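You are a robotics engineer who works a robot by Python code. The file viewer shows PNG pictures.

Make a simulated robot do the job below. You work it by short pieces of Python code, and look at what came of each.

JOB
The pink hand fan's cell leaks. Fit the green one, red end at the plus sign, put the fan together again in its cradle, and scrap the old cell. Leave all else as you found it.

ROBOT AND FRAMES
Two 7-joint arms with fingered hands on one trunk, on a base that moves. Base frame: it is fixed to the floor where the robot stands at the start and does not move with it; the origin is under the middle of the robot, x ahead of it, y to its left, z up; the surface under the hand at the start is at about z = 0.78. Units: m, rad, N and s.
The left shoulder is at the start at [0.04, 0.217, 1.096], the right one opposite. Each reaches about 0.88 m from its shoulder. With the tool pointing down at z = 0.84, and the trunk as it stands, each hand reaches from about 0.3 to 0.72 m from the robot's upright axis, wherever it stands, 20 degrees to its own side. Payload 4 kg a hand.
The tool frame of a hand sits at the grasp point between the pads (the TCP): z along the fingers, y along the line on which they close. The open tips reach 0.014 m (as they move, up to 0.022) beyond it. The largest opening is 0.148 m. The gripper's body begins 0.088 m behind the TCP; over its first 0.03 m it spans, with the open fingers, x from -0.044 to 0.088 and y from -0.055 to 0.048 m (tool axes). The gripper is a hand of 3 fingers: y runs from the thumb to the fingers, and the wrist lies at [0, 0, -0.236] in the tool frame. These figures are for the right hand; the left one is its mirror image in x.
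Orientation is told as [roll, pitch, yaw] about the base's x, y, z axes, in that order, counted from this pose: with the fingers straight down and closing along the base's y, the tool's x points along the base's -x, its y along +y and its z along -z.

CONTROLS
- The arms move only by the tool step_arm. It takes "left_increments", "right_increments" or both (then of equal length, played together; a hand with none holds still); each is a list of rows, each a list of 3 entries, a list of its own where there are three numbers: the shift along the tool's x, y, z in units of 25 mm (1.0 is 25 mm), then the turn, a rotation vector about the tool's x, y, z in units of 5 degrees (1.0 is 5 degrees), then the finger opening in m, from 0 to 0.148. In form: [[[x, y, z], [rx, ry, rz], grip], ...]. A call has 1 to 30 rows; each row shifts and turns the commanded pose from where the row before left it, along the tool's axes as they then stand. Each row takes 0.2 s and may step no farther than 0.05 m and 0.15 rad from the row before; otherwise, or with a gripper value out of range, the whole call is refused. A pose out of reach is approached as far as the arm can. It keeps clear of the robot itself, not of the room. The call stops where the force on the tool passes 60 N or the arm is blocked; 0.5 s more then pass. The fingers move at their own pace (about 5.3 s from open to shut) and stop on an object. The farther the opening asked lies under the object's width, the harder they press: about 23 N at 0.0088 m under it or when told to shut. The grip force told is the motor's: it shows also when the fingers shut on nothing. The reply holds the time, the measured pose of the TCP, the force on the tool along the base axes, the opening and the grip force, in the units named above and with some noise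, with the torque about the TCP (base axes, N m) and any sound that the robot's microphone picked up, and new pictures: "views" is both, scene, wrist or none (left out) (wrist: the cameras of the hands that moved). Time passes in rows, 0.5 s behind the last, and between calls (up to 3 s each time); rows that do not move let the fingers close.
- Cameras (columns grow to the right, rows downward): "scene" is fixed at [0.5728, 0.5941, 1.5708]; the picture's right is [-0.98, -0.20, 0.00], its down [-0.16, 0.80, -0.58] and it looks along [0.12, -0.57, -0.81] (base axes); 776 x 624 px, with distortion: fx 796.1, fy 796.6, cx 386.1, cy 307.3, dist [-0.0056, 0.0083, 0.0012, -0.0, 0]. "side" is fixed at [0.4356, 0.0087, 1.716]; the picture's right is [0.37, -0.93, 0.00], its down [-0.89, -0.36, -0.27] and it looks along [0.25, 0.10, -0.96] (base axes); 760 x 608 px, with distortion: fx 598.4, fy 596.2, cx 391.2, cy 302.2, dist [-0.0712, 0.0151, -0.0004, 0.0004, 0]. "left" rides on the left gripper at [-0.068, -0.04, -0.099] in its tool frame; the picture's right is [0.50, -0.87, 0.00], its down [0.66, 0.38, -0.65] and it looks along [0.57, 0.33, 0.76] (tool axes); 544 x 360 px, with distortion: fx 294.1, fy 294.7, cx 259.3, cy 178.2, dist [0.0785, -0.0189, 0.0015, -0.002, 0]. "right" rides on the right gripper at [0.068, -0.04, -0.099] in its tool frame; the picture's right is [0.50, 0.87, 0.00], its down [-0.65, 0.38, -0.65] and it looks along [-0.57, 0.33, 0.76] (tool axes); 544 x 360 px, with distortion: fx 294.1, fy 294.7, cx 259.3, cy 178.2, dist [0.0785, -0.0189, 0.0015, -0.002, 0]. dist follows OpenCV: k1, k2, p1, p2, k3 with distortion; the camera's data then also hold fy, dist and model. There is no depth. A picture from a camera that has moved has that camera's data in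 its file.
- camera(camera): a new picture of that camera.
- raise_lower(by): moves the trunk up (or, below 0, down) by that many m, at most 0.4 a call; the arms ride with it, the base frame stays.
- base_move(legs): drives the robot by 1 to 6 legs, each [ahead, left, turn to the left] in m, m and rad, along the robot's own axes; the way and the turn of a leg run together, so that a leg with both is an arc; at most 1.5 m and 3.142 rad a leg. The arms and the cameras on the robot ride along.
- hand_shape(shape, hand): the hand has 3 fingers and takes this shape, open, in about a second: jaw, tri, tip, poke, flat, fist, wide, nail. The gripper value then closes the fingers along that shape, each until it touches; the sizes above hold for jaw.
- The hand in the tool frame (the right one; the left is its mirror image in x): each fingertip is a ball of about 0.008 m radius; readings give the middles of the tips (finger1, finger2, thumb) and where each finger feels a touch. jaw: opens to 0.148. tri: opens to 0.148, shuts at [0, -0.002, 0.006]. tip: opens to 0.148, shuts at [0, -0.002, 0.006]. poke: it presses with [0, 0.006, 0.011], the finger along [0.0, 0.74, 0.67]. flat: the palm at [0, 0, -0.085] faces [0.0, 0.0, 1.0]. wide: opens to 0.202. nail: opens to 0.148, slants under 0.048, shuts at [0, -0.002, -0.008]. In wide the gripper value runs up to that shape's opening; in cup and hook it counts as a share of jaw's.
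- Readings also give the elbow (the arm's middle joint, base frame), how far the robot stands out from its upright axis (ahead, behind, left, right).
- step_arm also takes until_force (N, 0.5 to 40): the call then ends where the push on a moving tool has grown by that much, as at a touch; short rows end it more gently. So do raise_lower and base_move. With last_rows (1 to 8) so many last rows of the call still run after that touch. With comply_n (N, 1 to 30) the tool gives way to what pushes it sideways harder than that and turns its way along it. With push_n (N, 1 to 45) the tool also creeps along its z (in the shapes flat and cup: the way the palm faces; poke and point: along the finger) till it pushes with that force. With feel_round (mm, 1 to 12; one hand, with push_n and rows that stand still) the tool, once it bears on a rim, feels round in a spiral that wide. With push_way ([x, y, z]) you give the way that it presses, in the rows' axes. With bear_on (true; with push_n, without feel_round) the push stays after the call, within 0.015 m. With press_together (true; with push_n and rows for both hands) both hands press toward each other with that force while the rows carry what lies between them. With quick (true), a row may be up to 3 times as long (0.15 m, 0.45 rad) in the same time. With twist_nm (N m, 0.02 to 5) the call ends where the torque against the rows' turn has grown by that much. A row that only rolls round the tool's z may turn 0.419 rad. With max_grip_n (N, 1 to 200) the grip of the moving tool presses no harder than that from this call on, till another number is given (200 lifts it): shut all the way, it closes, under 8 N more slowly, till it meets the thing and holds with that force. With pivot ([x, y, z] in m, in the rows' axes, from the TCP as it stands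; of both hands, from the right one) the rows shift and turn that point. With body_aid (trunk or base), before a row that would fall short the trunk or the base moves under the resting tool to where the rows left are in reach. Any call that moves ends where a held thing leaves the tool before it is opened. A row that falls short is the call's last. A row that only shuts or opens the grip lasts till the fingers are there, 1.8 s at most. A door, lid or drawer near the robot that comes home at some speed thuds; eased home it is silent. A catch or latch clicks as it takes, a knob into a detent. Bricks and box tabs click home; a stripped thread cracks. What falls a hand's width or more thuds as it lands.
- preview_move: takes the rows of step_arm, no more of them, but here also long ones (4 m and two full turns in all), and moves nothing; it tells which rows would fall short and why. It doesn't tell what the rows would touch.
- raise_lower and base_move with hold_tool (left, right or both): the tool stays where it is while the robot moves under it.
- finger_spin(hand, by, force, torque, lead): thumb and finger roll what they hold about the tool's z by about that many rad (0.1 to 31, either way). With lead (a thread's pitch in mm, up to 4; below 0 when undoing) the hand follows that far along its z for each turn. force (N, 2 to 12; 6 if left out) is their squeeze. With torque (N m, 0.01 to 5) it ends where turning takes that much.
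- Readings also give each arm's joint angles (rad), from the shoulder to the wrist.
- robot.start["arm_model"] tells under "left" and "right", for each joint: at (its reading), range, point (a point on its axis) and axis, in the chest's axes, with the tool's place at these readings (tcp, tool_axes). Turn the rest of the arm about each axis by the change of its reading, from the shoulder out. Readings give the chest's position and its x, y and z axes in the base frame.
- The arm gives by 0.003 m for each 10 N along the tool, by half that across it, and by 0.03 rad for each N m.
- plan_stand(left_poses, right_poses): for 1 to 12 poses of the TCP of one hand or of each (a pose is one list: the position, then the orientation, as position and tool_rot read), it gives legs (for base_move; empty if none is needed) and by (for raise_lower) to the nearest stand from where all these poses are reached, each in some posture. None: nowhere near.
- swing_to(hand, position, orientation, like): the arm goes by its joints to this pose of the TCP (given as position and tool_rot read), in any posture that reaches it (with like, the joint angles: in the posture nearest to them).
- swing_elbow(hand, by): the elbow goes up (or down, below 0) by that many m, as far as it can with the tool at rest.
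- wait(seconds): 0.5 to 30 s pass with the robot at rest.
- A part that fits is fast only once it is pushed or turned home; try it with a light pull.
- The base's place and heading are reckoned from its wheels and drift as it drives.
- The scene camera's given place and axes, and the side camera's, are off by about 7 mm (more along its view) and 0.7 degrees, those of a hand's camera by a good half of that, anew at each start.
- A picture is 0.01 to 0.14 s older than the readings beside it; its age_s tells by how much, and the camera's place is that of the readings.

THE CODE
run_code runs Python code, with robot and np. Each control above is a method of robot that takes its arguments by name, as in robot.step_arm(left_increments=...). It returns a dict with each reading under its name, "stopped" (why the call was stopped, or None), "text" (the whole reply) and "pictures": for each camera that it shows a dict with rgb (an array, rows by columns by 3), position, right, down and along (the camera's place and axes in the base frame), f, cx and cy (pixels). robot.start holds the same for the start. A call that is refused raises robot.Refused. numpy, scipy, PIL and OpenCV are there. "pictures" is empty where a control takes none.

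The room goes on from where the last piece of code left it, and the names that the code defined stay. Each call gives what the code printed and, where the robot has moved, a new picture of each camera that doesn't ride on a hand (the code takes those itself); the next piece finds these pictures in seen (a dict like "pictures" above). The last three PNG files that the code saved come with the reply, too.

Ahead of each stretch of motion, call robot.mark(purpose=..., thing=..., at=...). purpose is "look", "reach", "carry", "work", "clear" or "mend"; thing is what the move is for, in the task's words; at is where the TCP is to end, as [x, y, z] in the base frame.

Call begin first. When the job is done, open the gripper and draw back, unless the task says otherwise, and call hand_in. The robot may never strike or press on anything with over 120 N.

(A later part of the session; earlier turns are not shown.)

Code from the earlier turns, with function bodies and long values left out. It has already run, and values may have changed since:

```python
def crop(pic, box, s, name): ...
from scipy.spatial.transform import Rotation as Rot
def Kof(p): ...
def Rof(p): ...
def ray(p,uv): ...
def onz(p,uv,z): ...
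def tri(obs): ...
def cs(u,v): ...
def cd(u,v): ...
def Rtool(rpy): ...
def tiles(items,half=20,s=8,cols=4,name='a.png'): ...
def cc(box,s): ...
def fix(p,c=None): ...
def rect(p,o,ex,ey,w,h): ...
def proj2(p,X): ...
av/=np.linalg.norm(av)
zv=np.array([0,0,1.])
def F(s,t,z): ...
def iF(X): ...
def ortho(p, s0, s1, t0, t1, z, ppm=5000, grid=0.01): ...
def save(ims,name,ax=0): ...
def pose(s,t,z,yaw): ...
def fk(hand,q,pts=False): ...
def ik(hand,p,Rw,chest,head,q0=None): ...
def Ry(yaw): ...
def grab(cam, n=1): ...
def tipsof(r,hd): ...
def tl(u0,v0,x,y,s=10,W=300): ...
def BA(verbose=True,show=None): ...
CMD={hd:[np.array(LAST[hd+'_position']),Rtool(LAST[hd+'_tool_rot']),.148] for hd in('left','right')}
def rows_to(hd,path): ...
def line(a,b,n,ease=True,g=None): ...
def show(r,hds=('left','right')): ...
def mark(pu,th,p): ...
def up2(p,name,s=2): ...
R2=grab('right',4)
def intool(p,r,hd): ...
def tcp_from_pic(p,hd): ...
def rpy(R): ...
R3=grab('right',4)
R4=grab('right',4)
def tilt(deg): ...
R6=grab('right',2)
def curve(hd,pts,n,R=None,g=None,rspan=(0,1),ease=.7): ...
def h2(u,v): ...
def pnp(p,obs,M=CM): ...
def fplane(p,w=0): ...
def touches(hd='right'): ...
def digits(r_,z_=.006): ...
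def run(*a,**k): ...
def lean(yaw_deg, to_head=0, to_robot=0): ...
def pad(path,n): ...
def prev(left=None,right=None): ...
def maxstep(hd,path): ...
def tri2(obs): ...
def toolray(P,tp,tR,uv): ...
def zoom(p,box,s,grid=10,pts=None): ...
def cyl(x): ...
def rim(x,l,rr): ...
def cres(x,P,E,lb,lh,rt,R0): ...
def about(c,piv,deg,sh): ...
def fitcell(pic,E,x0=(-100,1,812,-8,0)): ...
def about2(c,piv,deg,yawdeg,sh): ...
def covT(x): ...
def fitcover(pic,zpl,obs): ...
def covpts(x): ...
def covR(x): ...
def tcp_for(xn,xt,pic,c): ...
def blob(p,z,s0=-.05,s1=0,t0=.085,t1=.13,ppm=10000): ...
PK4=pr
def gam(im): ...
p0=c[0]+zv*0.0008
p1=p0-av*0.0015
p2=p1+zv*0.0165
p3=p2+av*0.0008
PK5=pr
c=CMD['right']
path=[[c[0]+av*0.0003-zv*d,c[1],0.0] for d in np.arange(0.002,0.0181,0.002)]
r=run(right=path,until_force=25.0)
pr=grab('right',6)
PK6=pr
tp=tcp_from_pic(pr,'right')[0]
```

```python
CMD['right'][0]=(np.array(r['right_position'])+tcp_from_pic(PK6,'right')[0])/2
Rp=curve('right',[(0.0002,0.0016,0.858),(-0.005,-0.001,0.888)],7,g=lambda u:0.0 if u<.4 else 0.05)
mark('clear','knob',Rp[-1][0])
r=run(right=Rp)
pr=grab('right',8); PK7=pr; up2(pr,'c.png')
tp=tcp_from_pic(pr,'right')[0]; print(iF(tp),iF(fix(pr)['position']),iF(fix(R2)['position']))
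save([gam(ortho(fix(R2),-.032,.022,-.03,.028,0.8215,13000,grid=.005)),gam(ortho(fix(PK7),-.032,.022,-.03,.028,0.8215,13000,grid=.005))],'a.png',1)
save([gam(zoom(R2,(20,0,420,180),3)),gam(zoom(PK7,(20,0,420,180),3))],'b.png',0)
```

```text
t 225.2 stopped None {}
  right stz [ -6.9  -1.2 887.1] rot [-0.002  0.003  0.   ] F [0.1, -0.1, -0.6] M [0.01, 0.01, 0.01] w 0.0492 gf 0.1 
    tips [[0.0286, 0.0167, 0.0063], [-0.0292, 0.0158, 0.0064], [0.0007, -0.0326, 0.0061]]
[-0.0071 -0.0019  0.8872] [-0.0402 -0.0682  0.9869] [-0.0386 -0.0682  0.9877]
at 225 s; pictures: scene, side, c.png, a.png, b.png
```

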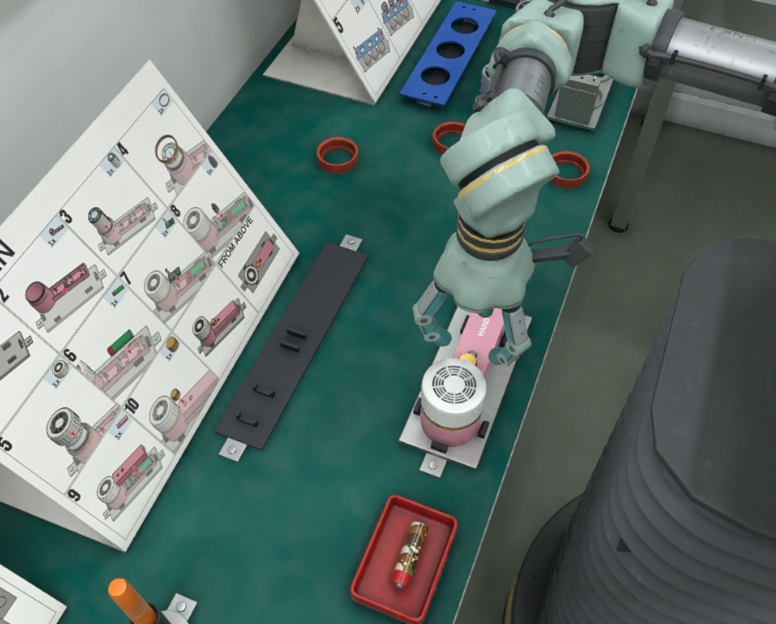

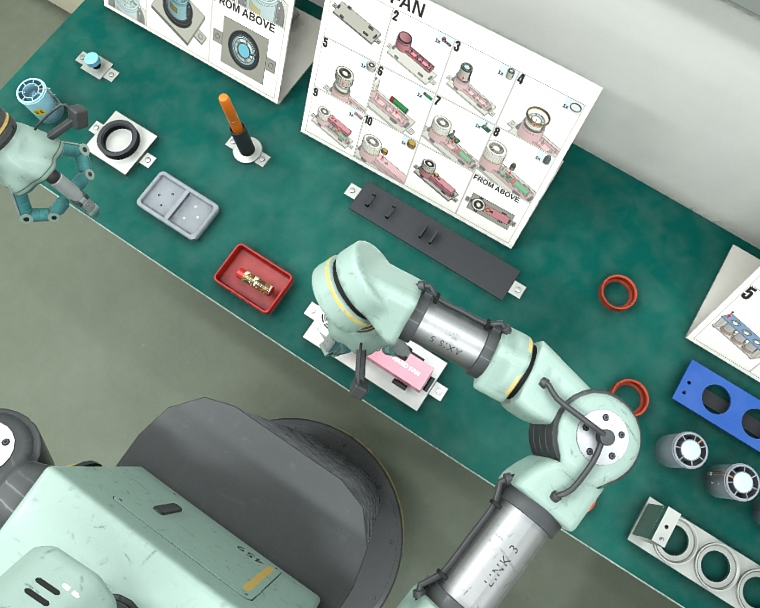

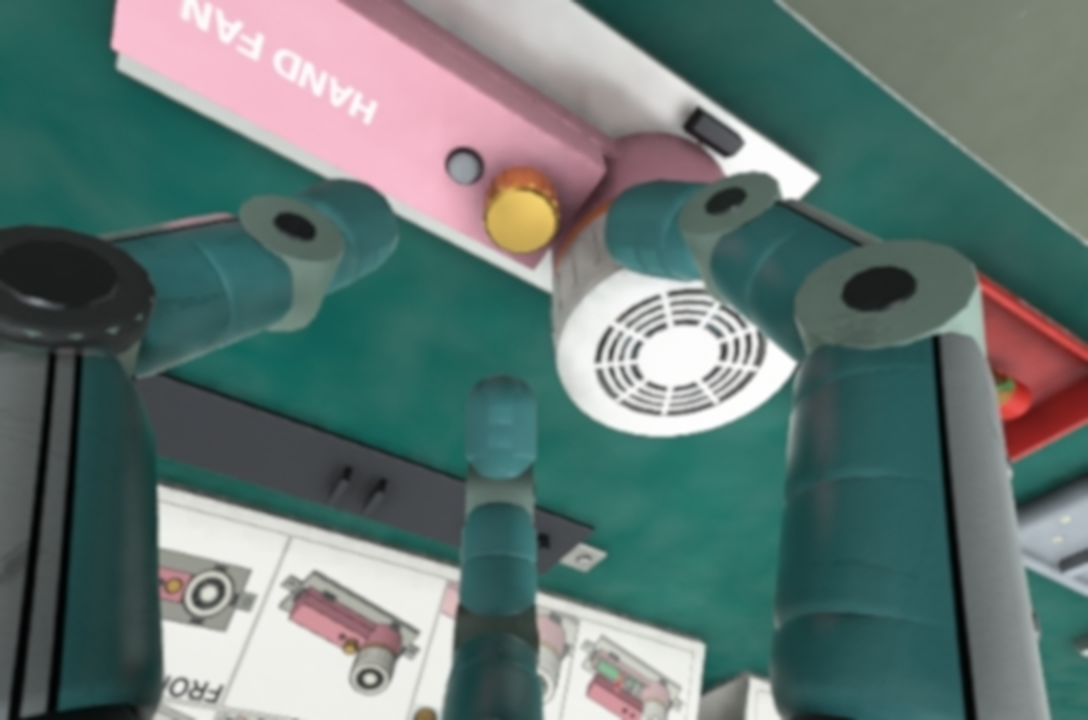

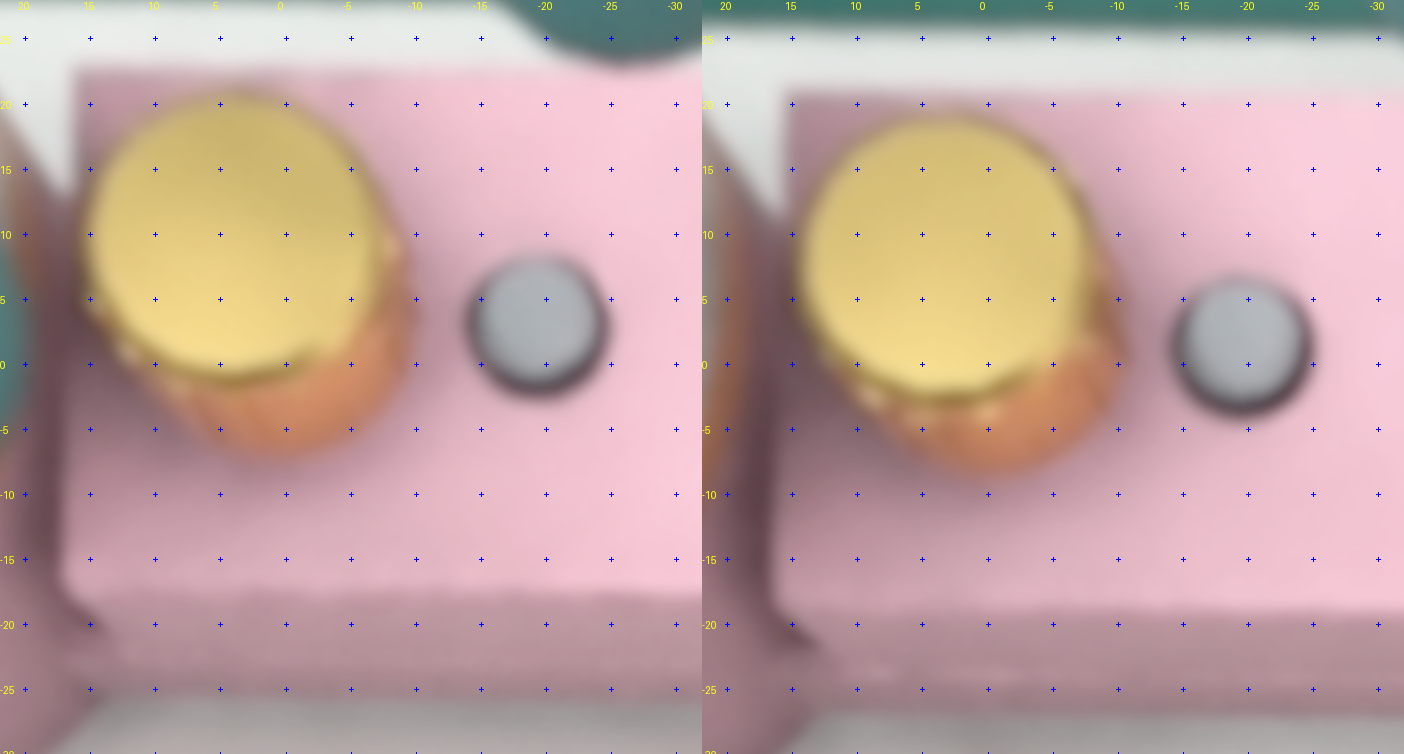

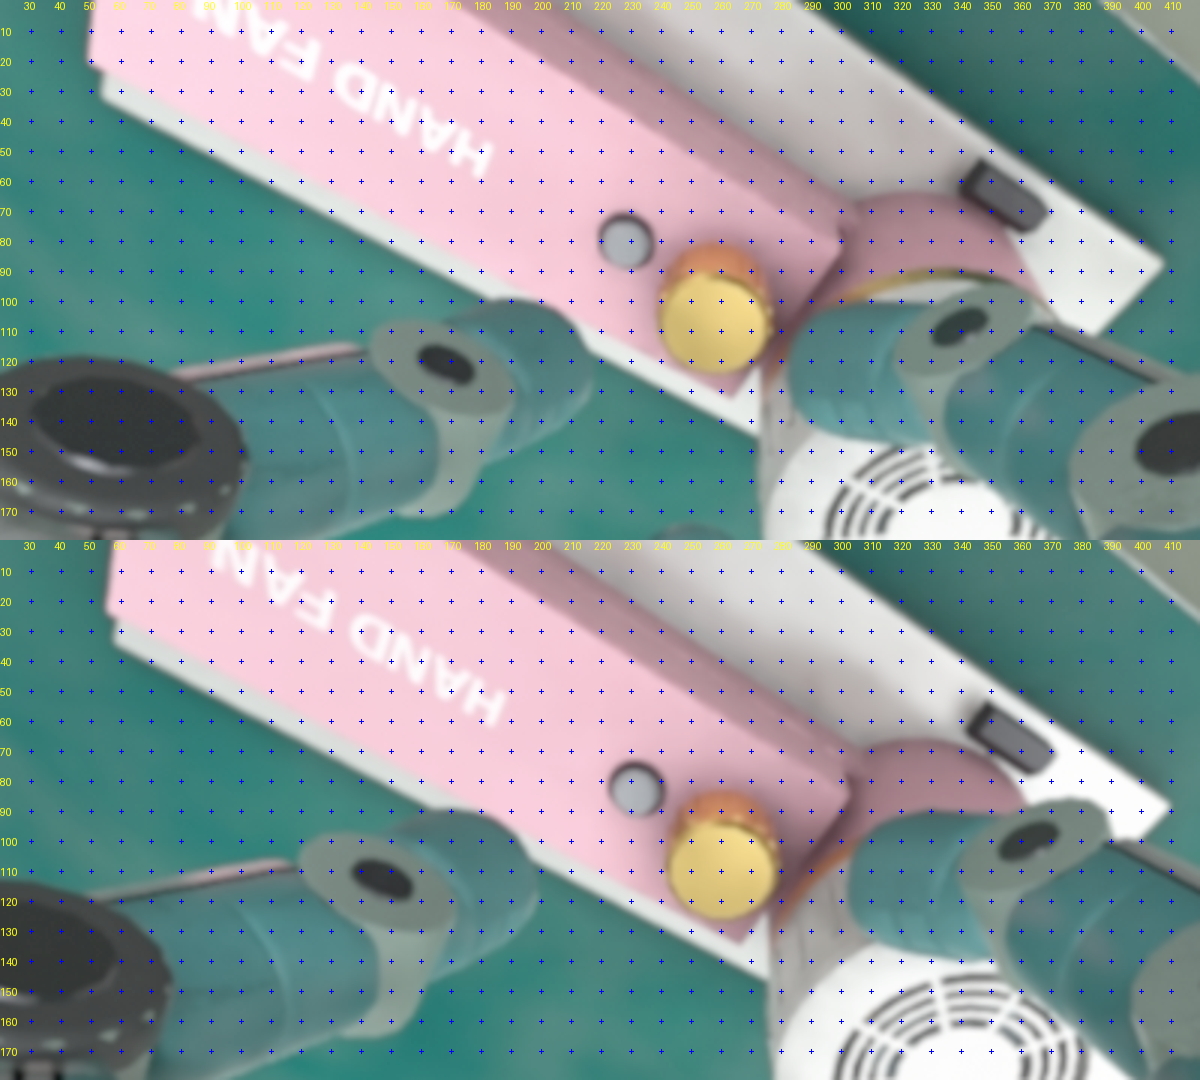

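```python
Rp=curve('right',[(-0.045,-0.020,0.925),(-0.200,-0.100,0.950)],15,g=0.148)
cl=CMD['left']; Lp=[[cl[0],cl[1],0.148]]*15
mark('clear','fan',Rp[-1][0])
r=run(right=Rp,left=Lp,max_grip_n=200)
ps=grab('scene',8); pd=grab('side',8)
p0=robot.start['pictures']
save([np.hstack([p0['side']['rgb'],pd['rgb']])],'a.png')
save([np.hstack([p0['scene']['rgb'],ps['rgb']])],'b.png')
save([np.hstack([zoom(p0['scene'],(340,280,540,624),3),zoom(ps,(340,280,540,624),3)])],'c.png')
```

```text
t 228.7 stopped None {}
  left stz [408.3 -71.4 960. ] rot [-0.436  0.005  0.002] F [0.6, -0.1, 0.3] M [0.02, -0.02, 0.03] w 0.0 gf 0.0 
    tips [[-0.016, 0.0103, -0.0328], [0.0159, 0.009, -0.0317], [-0.0002, 0.0002, 0.0057]]
  right stz [-201.3  -98.9  950.4] rot [-0.002  0.003  0.   ] F [0.7, -0.4, -0.6] M [0.03, 0.06, -0.01] w 0.1473 gf 0.1 
    tips [[0.0708, 0.0404, 0.006], [-0.071, 0.0405, 0.0061], [-0.0001, -0.0813, 0.0058]]
at 229 s; pictures: scene, side, a.png, b.png, c.png
```

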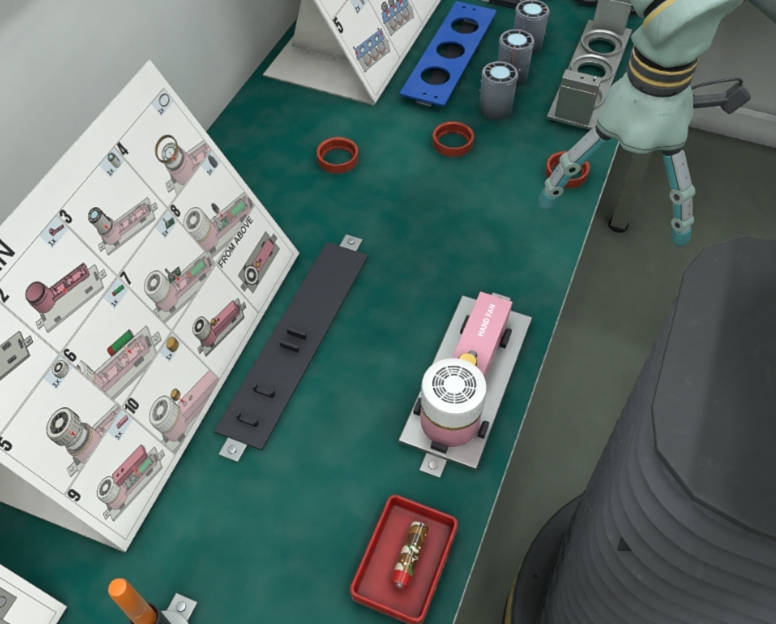

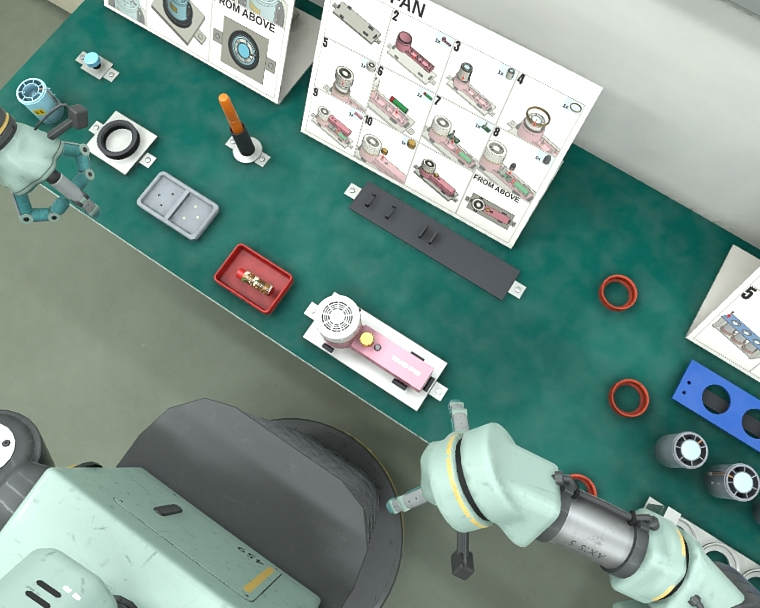

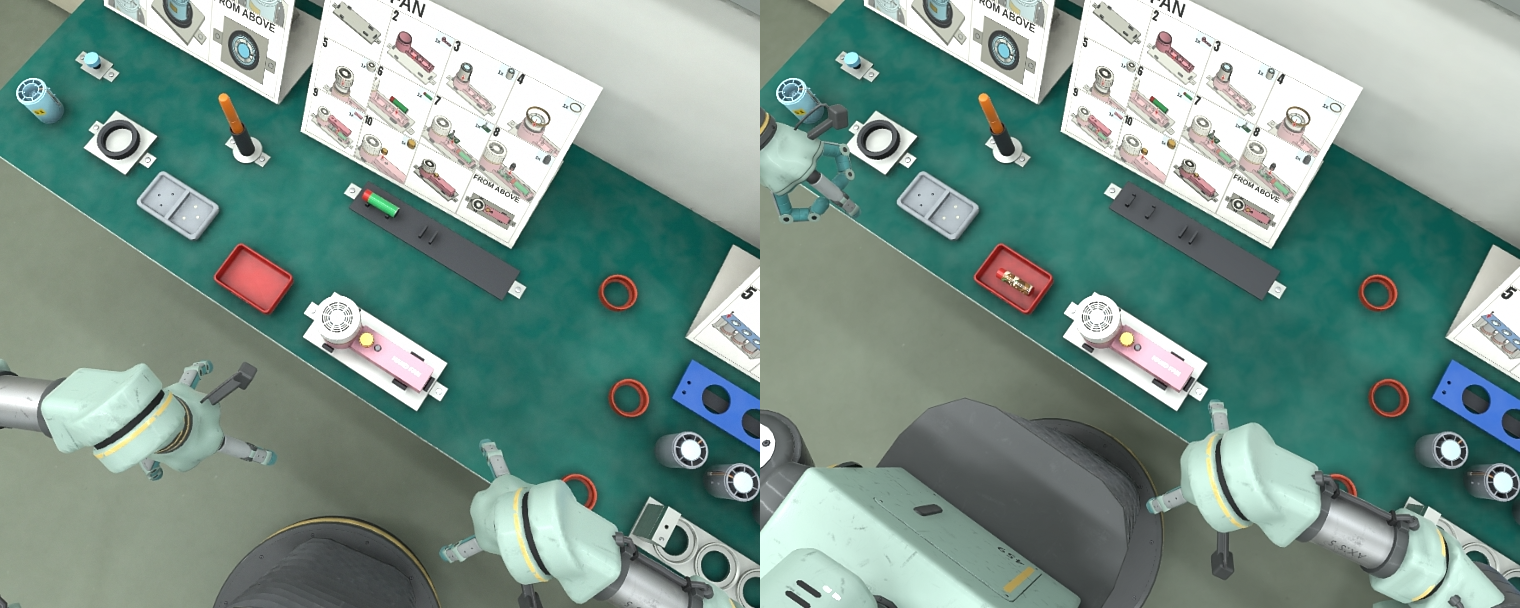

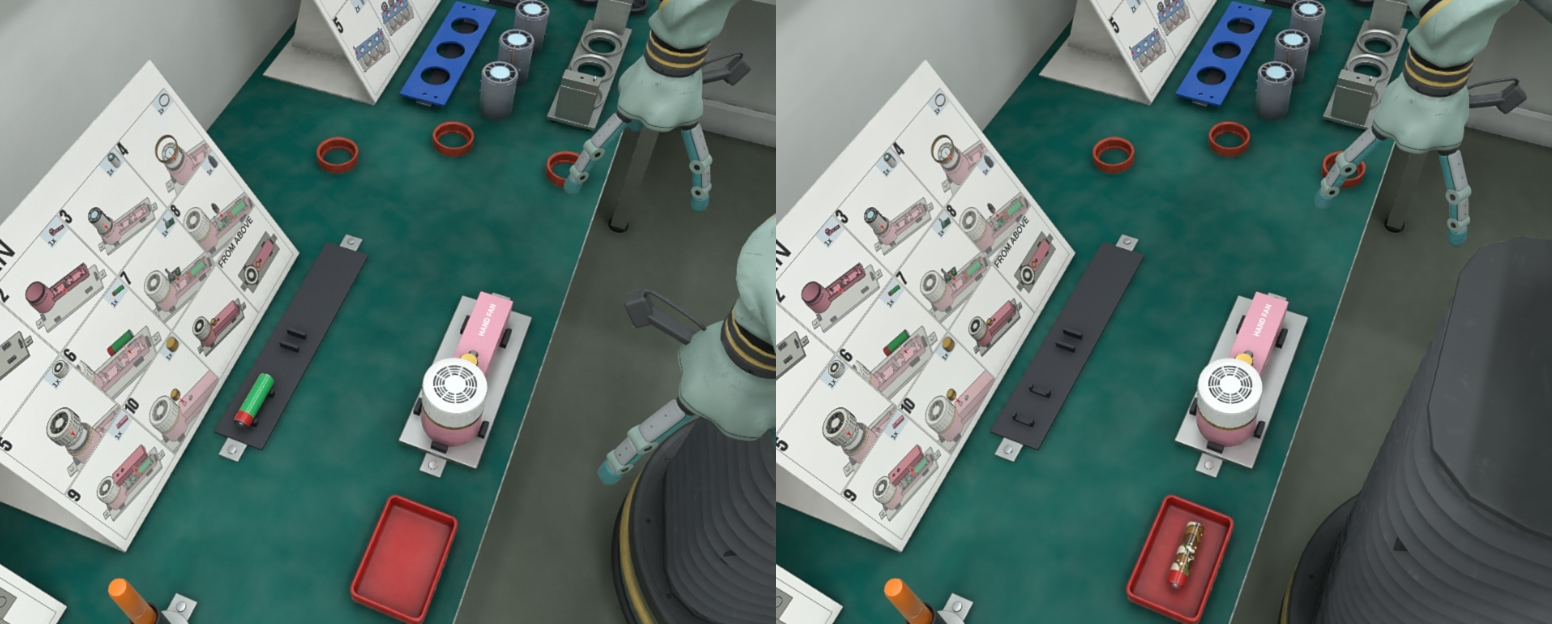

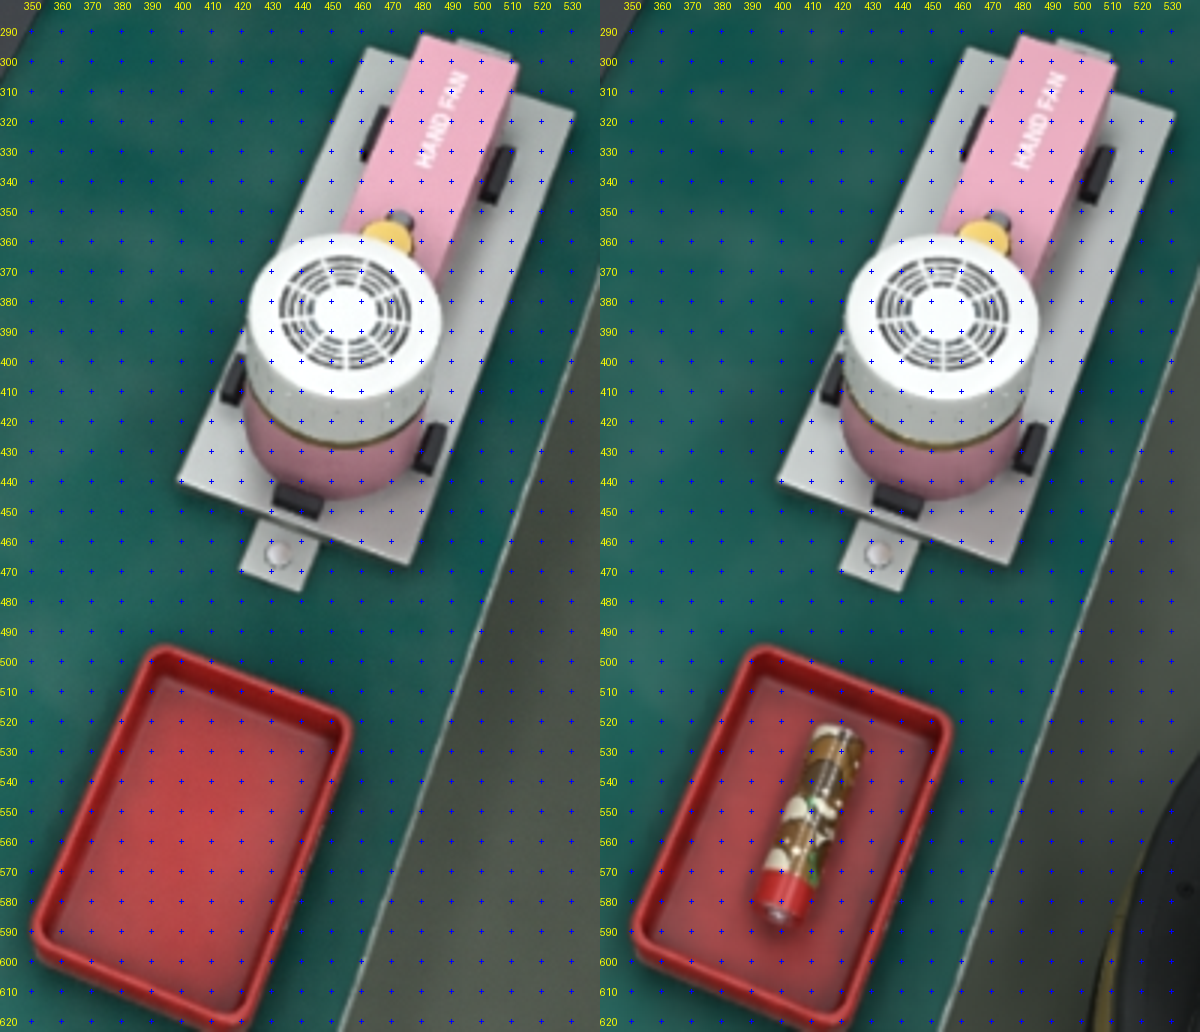

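```python
mark('clear','fan',CMD['left'][0])
r=robot.hand_shape(shape='jaw',hand='left'); show(r); print(r.get('heard'))
pr=grab('right',12); up2(pr,'a.png')
P=fix(pr)
im=rect(P,F(0.275,-0.046,0.812),-av*0.12,-zv*0.04,960,320); save([im],'b.png')
```

```text
t 229.6 stopped None {}
  left stz [408.1 -71.4 960.1] rot [-0.436  0.005  0.002] F [0.0, 0.5, 0.5] M [0.0, -0.02, 0.0] w 0.1447 gf 0.1 
    tips [[-0.067, 0.039, 0.0071], [0.067, 0.0388, 0.0074], [-0.0003, -0.0794, 0.0081]]
  right stz [-201.7  -98.7  950.7] rot [-0.002  0.003  0.   ] F [-0.6, 0.6, 0.6] M [0.02, 0.0, 0.0] w 0.1473 gf 0.0 
    tips [[0.0708, 0.0404, 0.006], [-0.071, 0.0405, 0.0061], [-0.0001, -0.0813, 0.0058]]
None
at 230 s; pictures: scene, side, a.png, b.png
```

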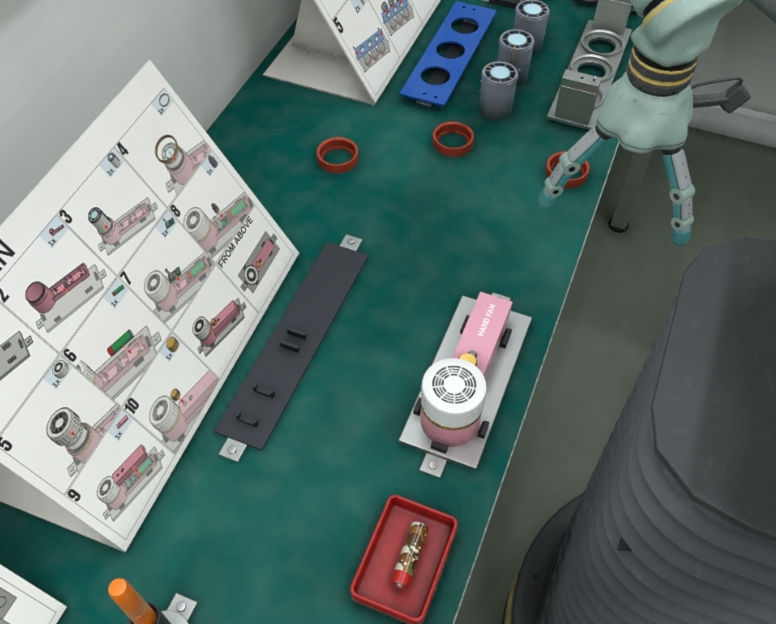

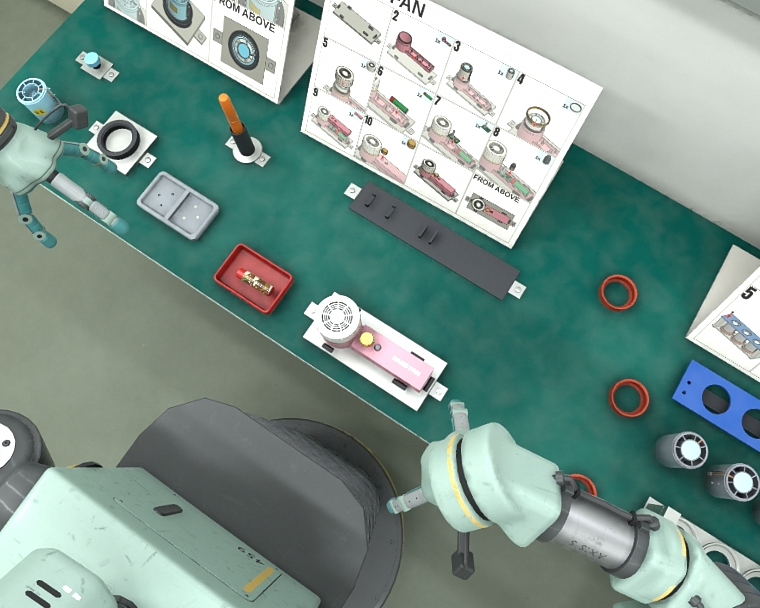

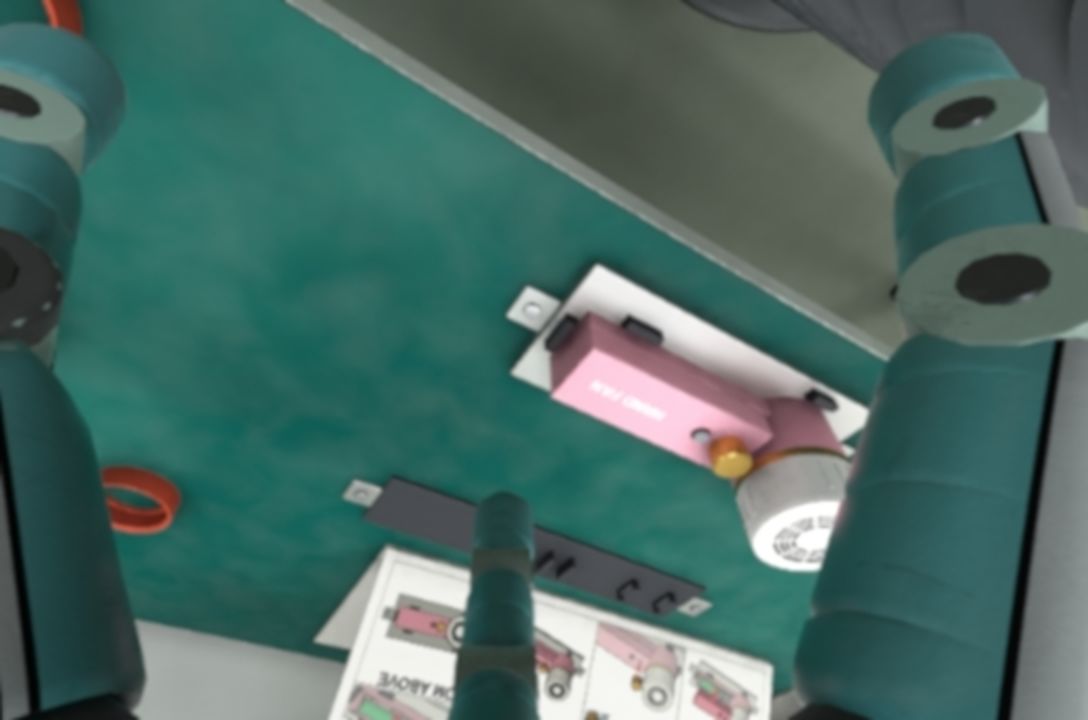

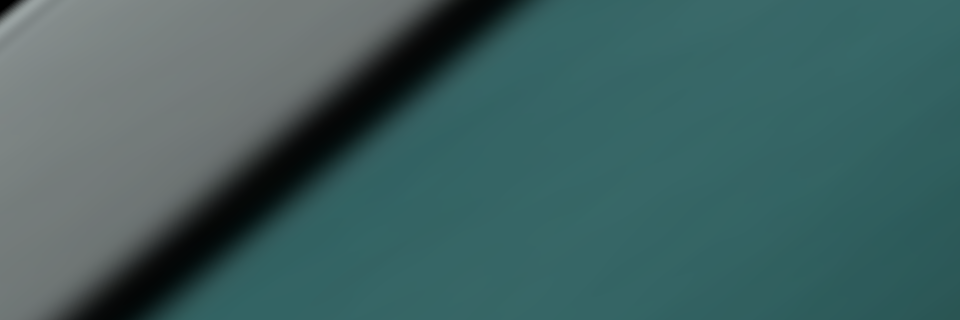

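Request:
hand_in()

```text
Handed in.
```

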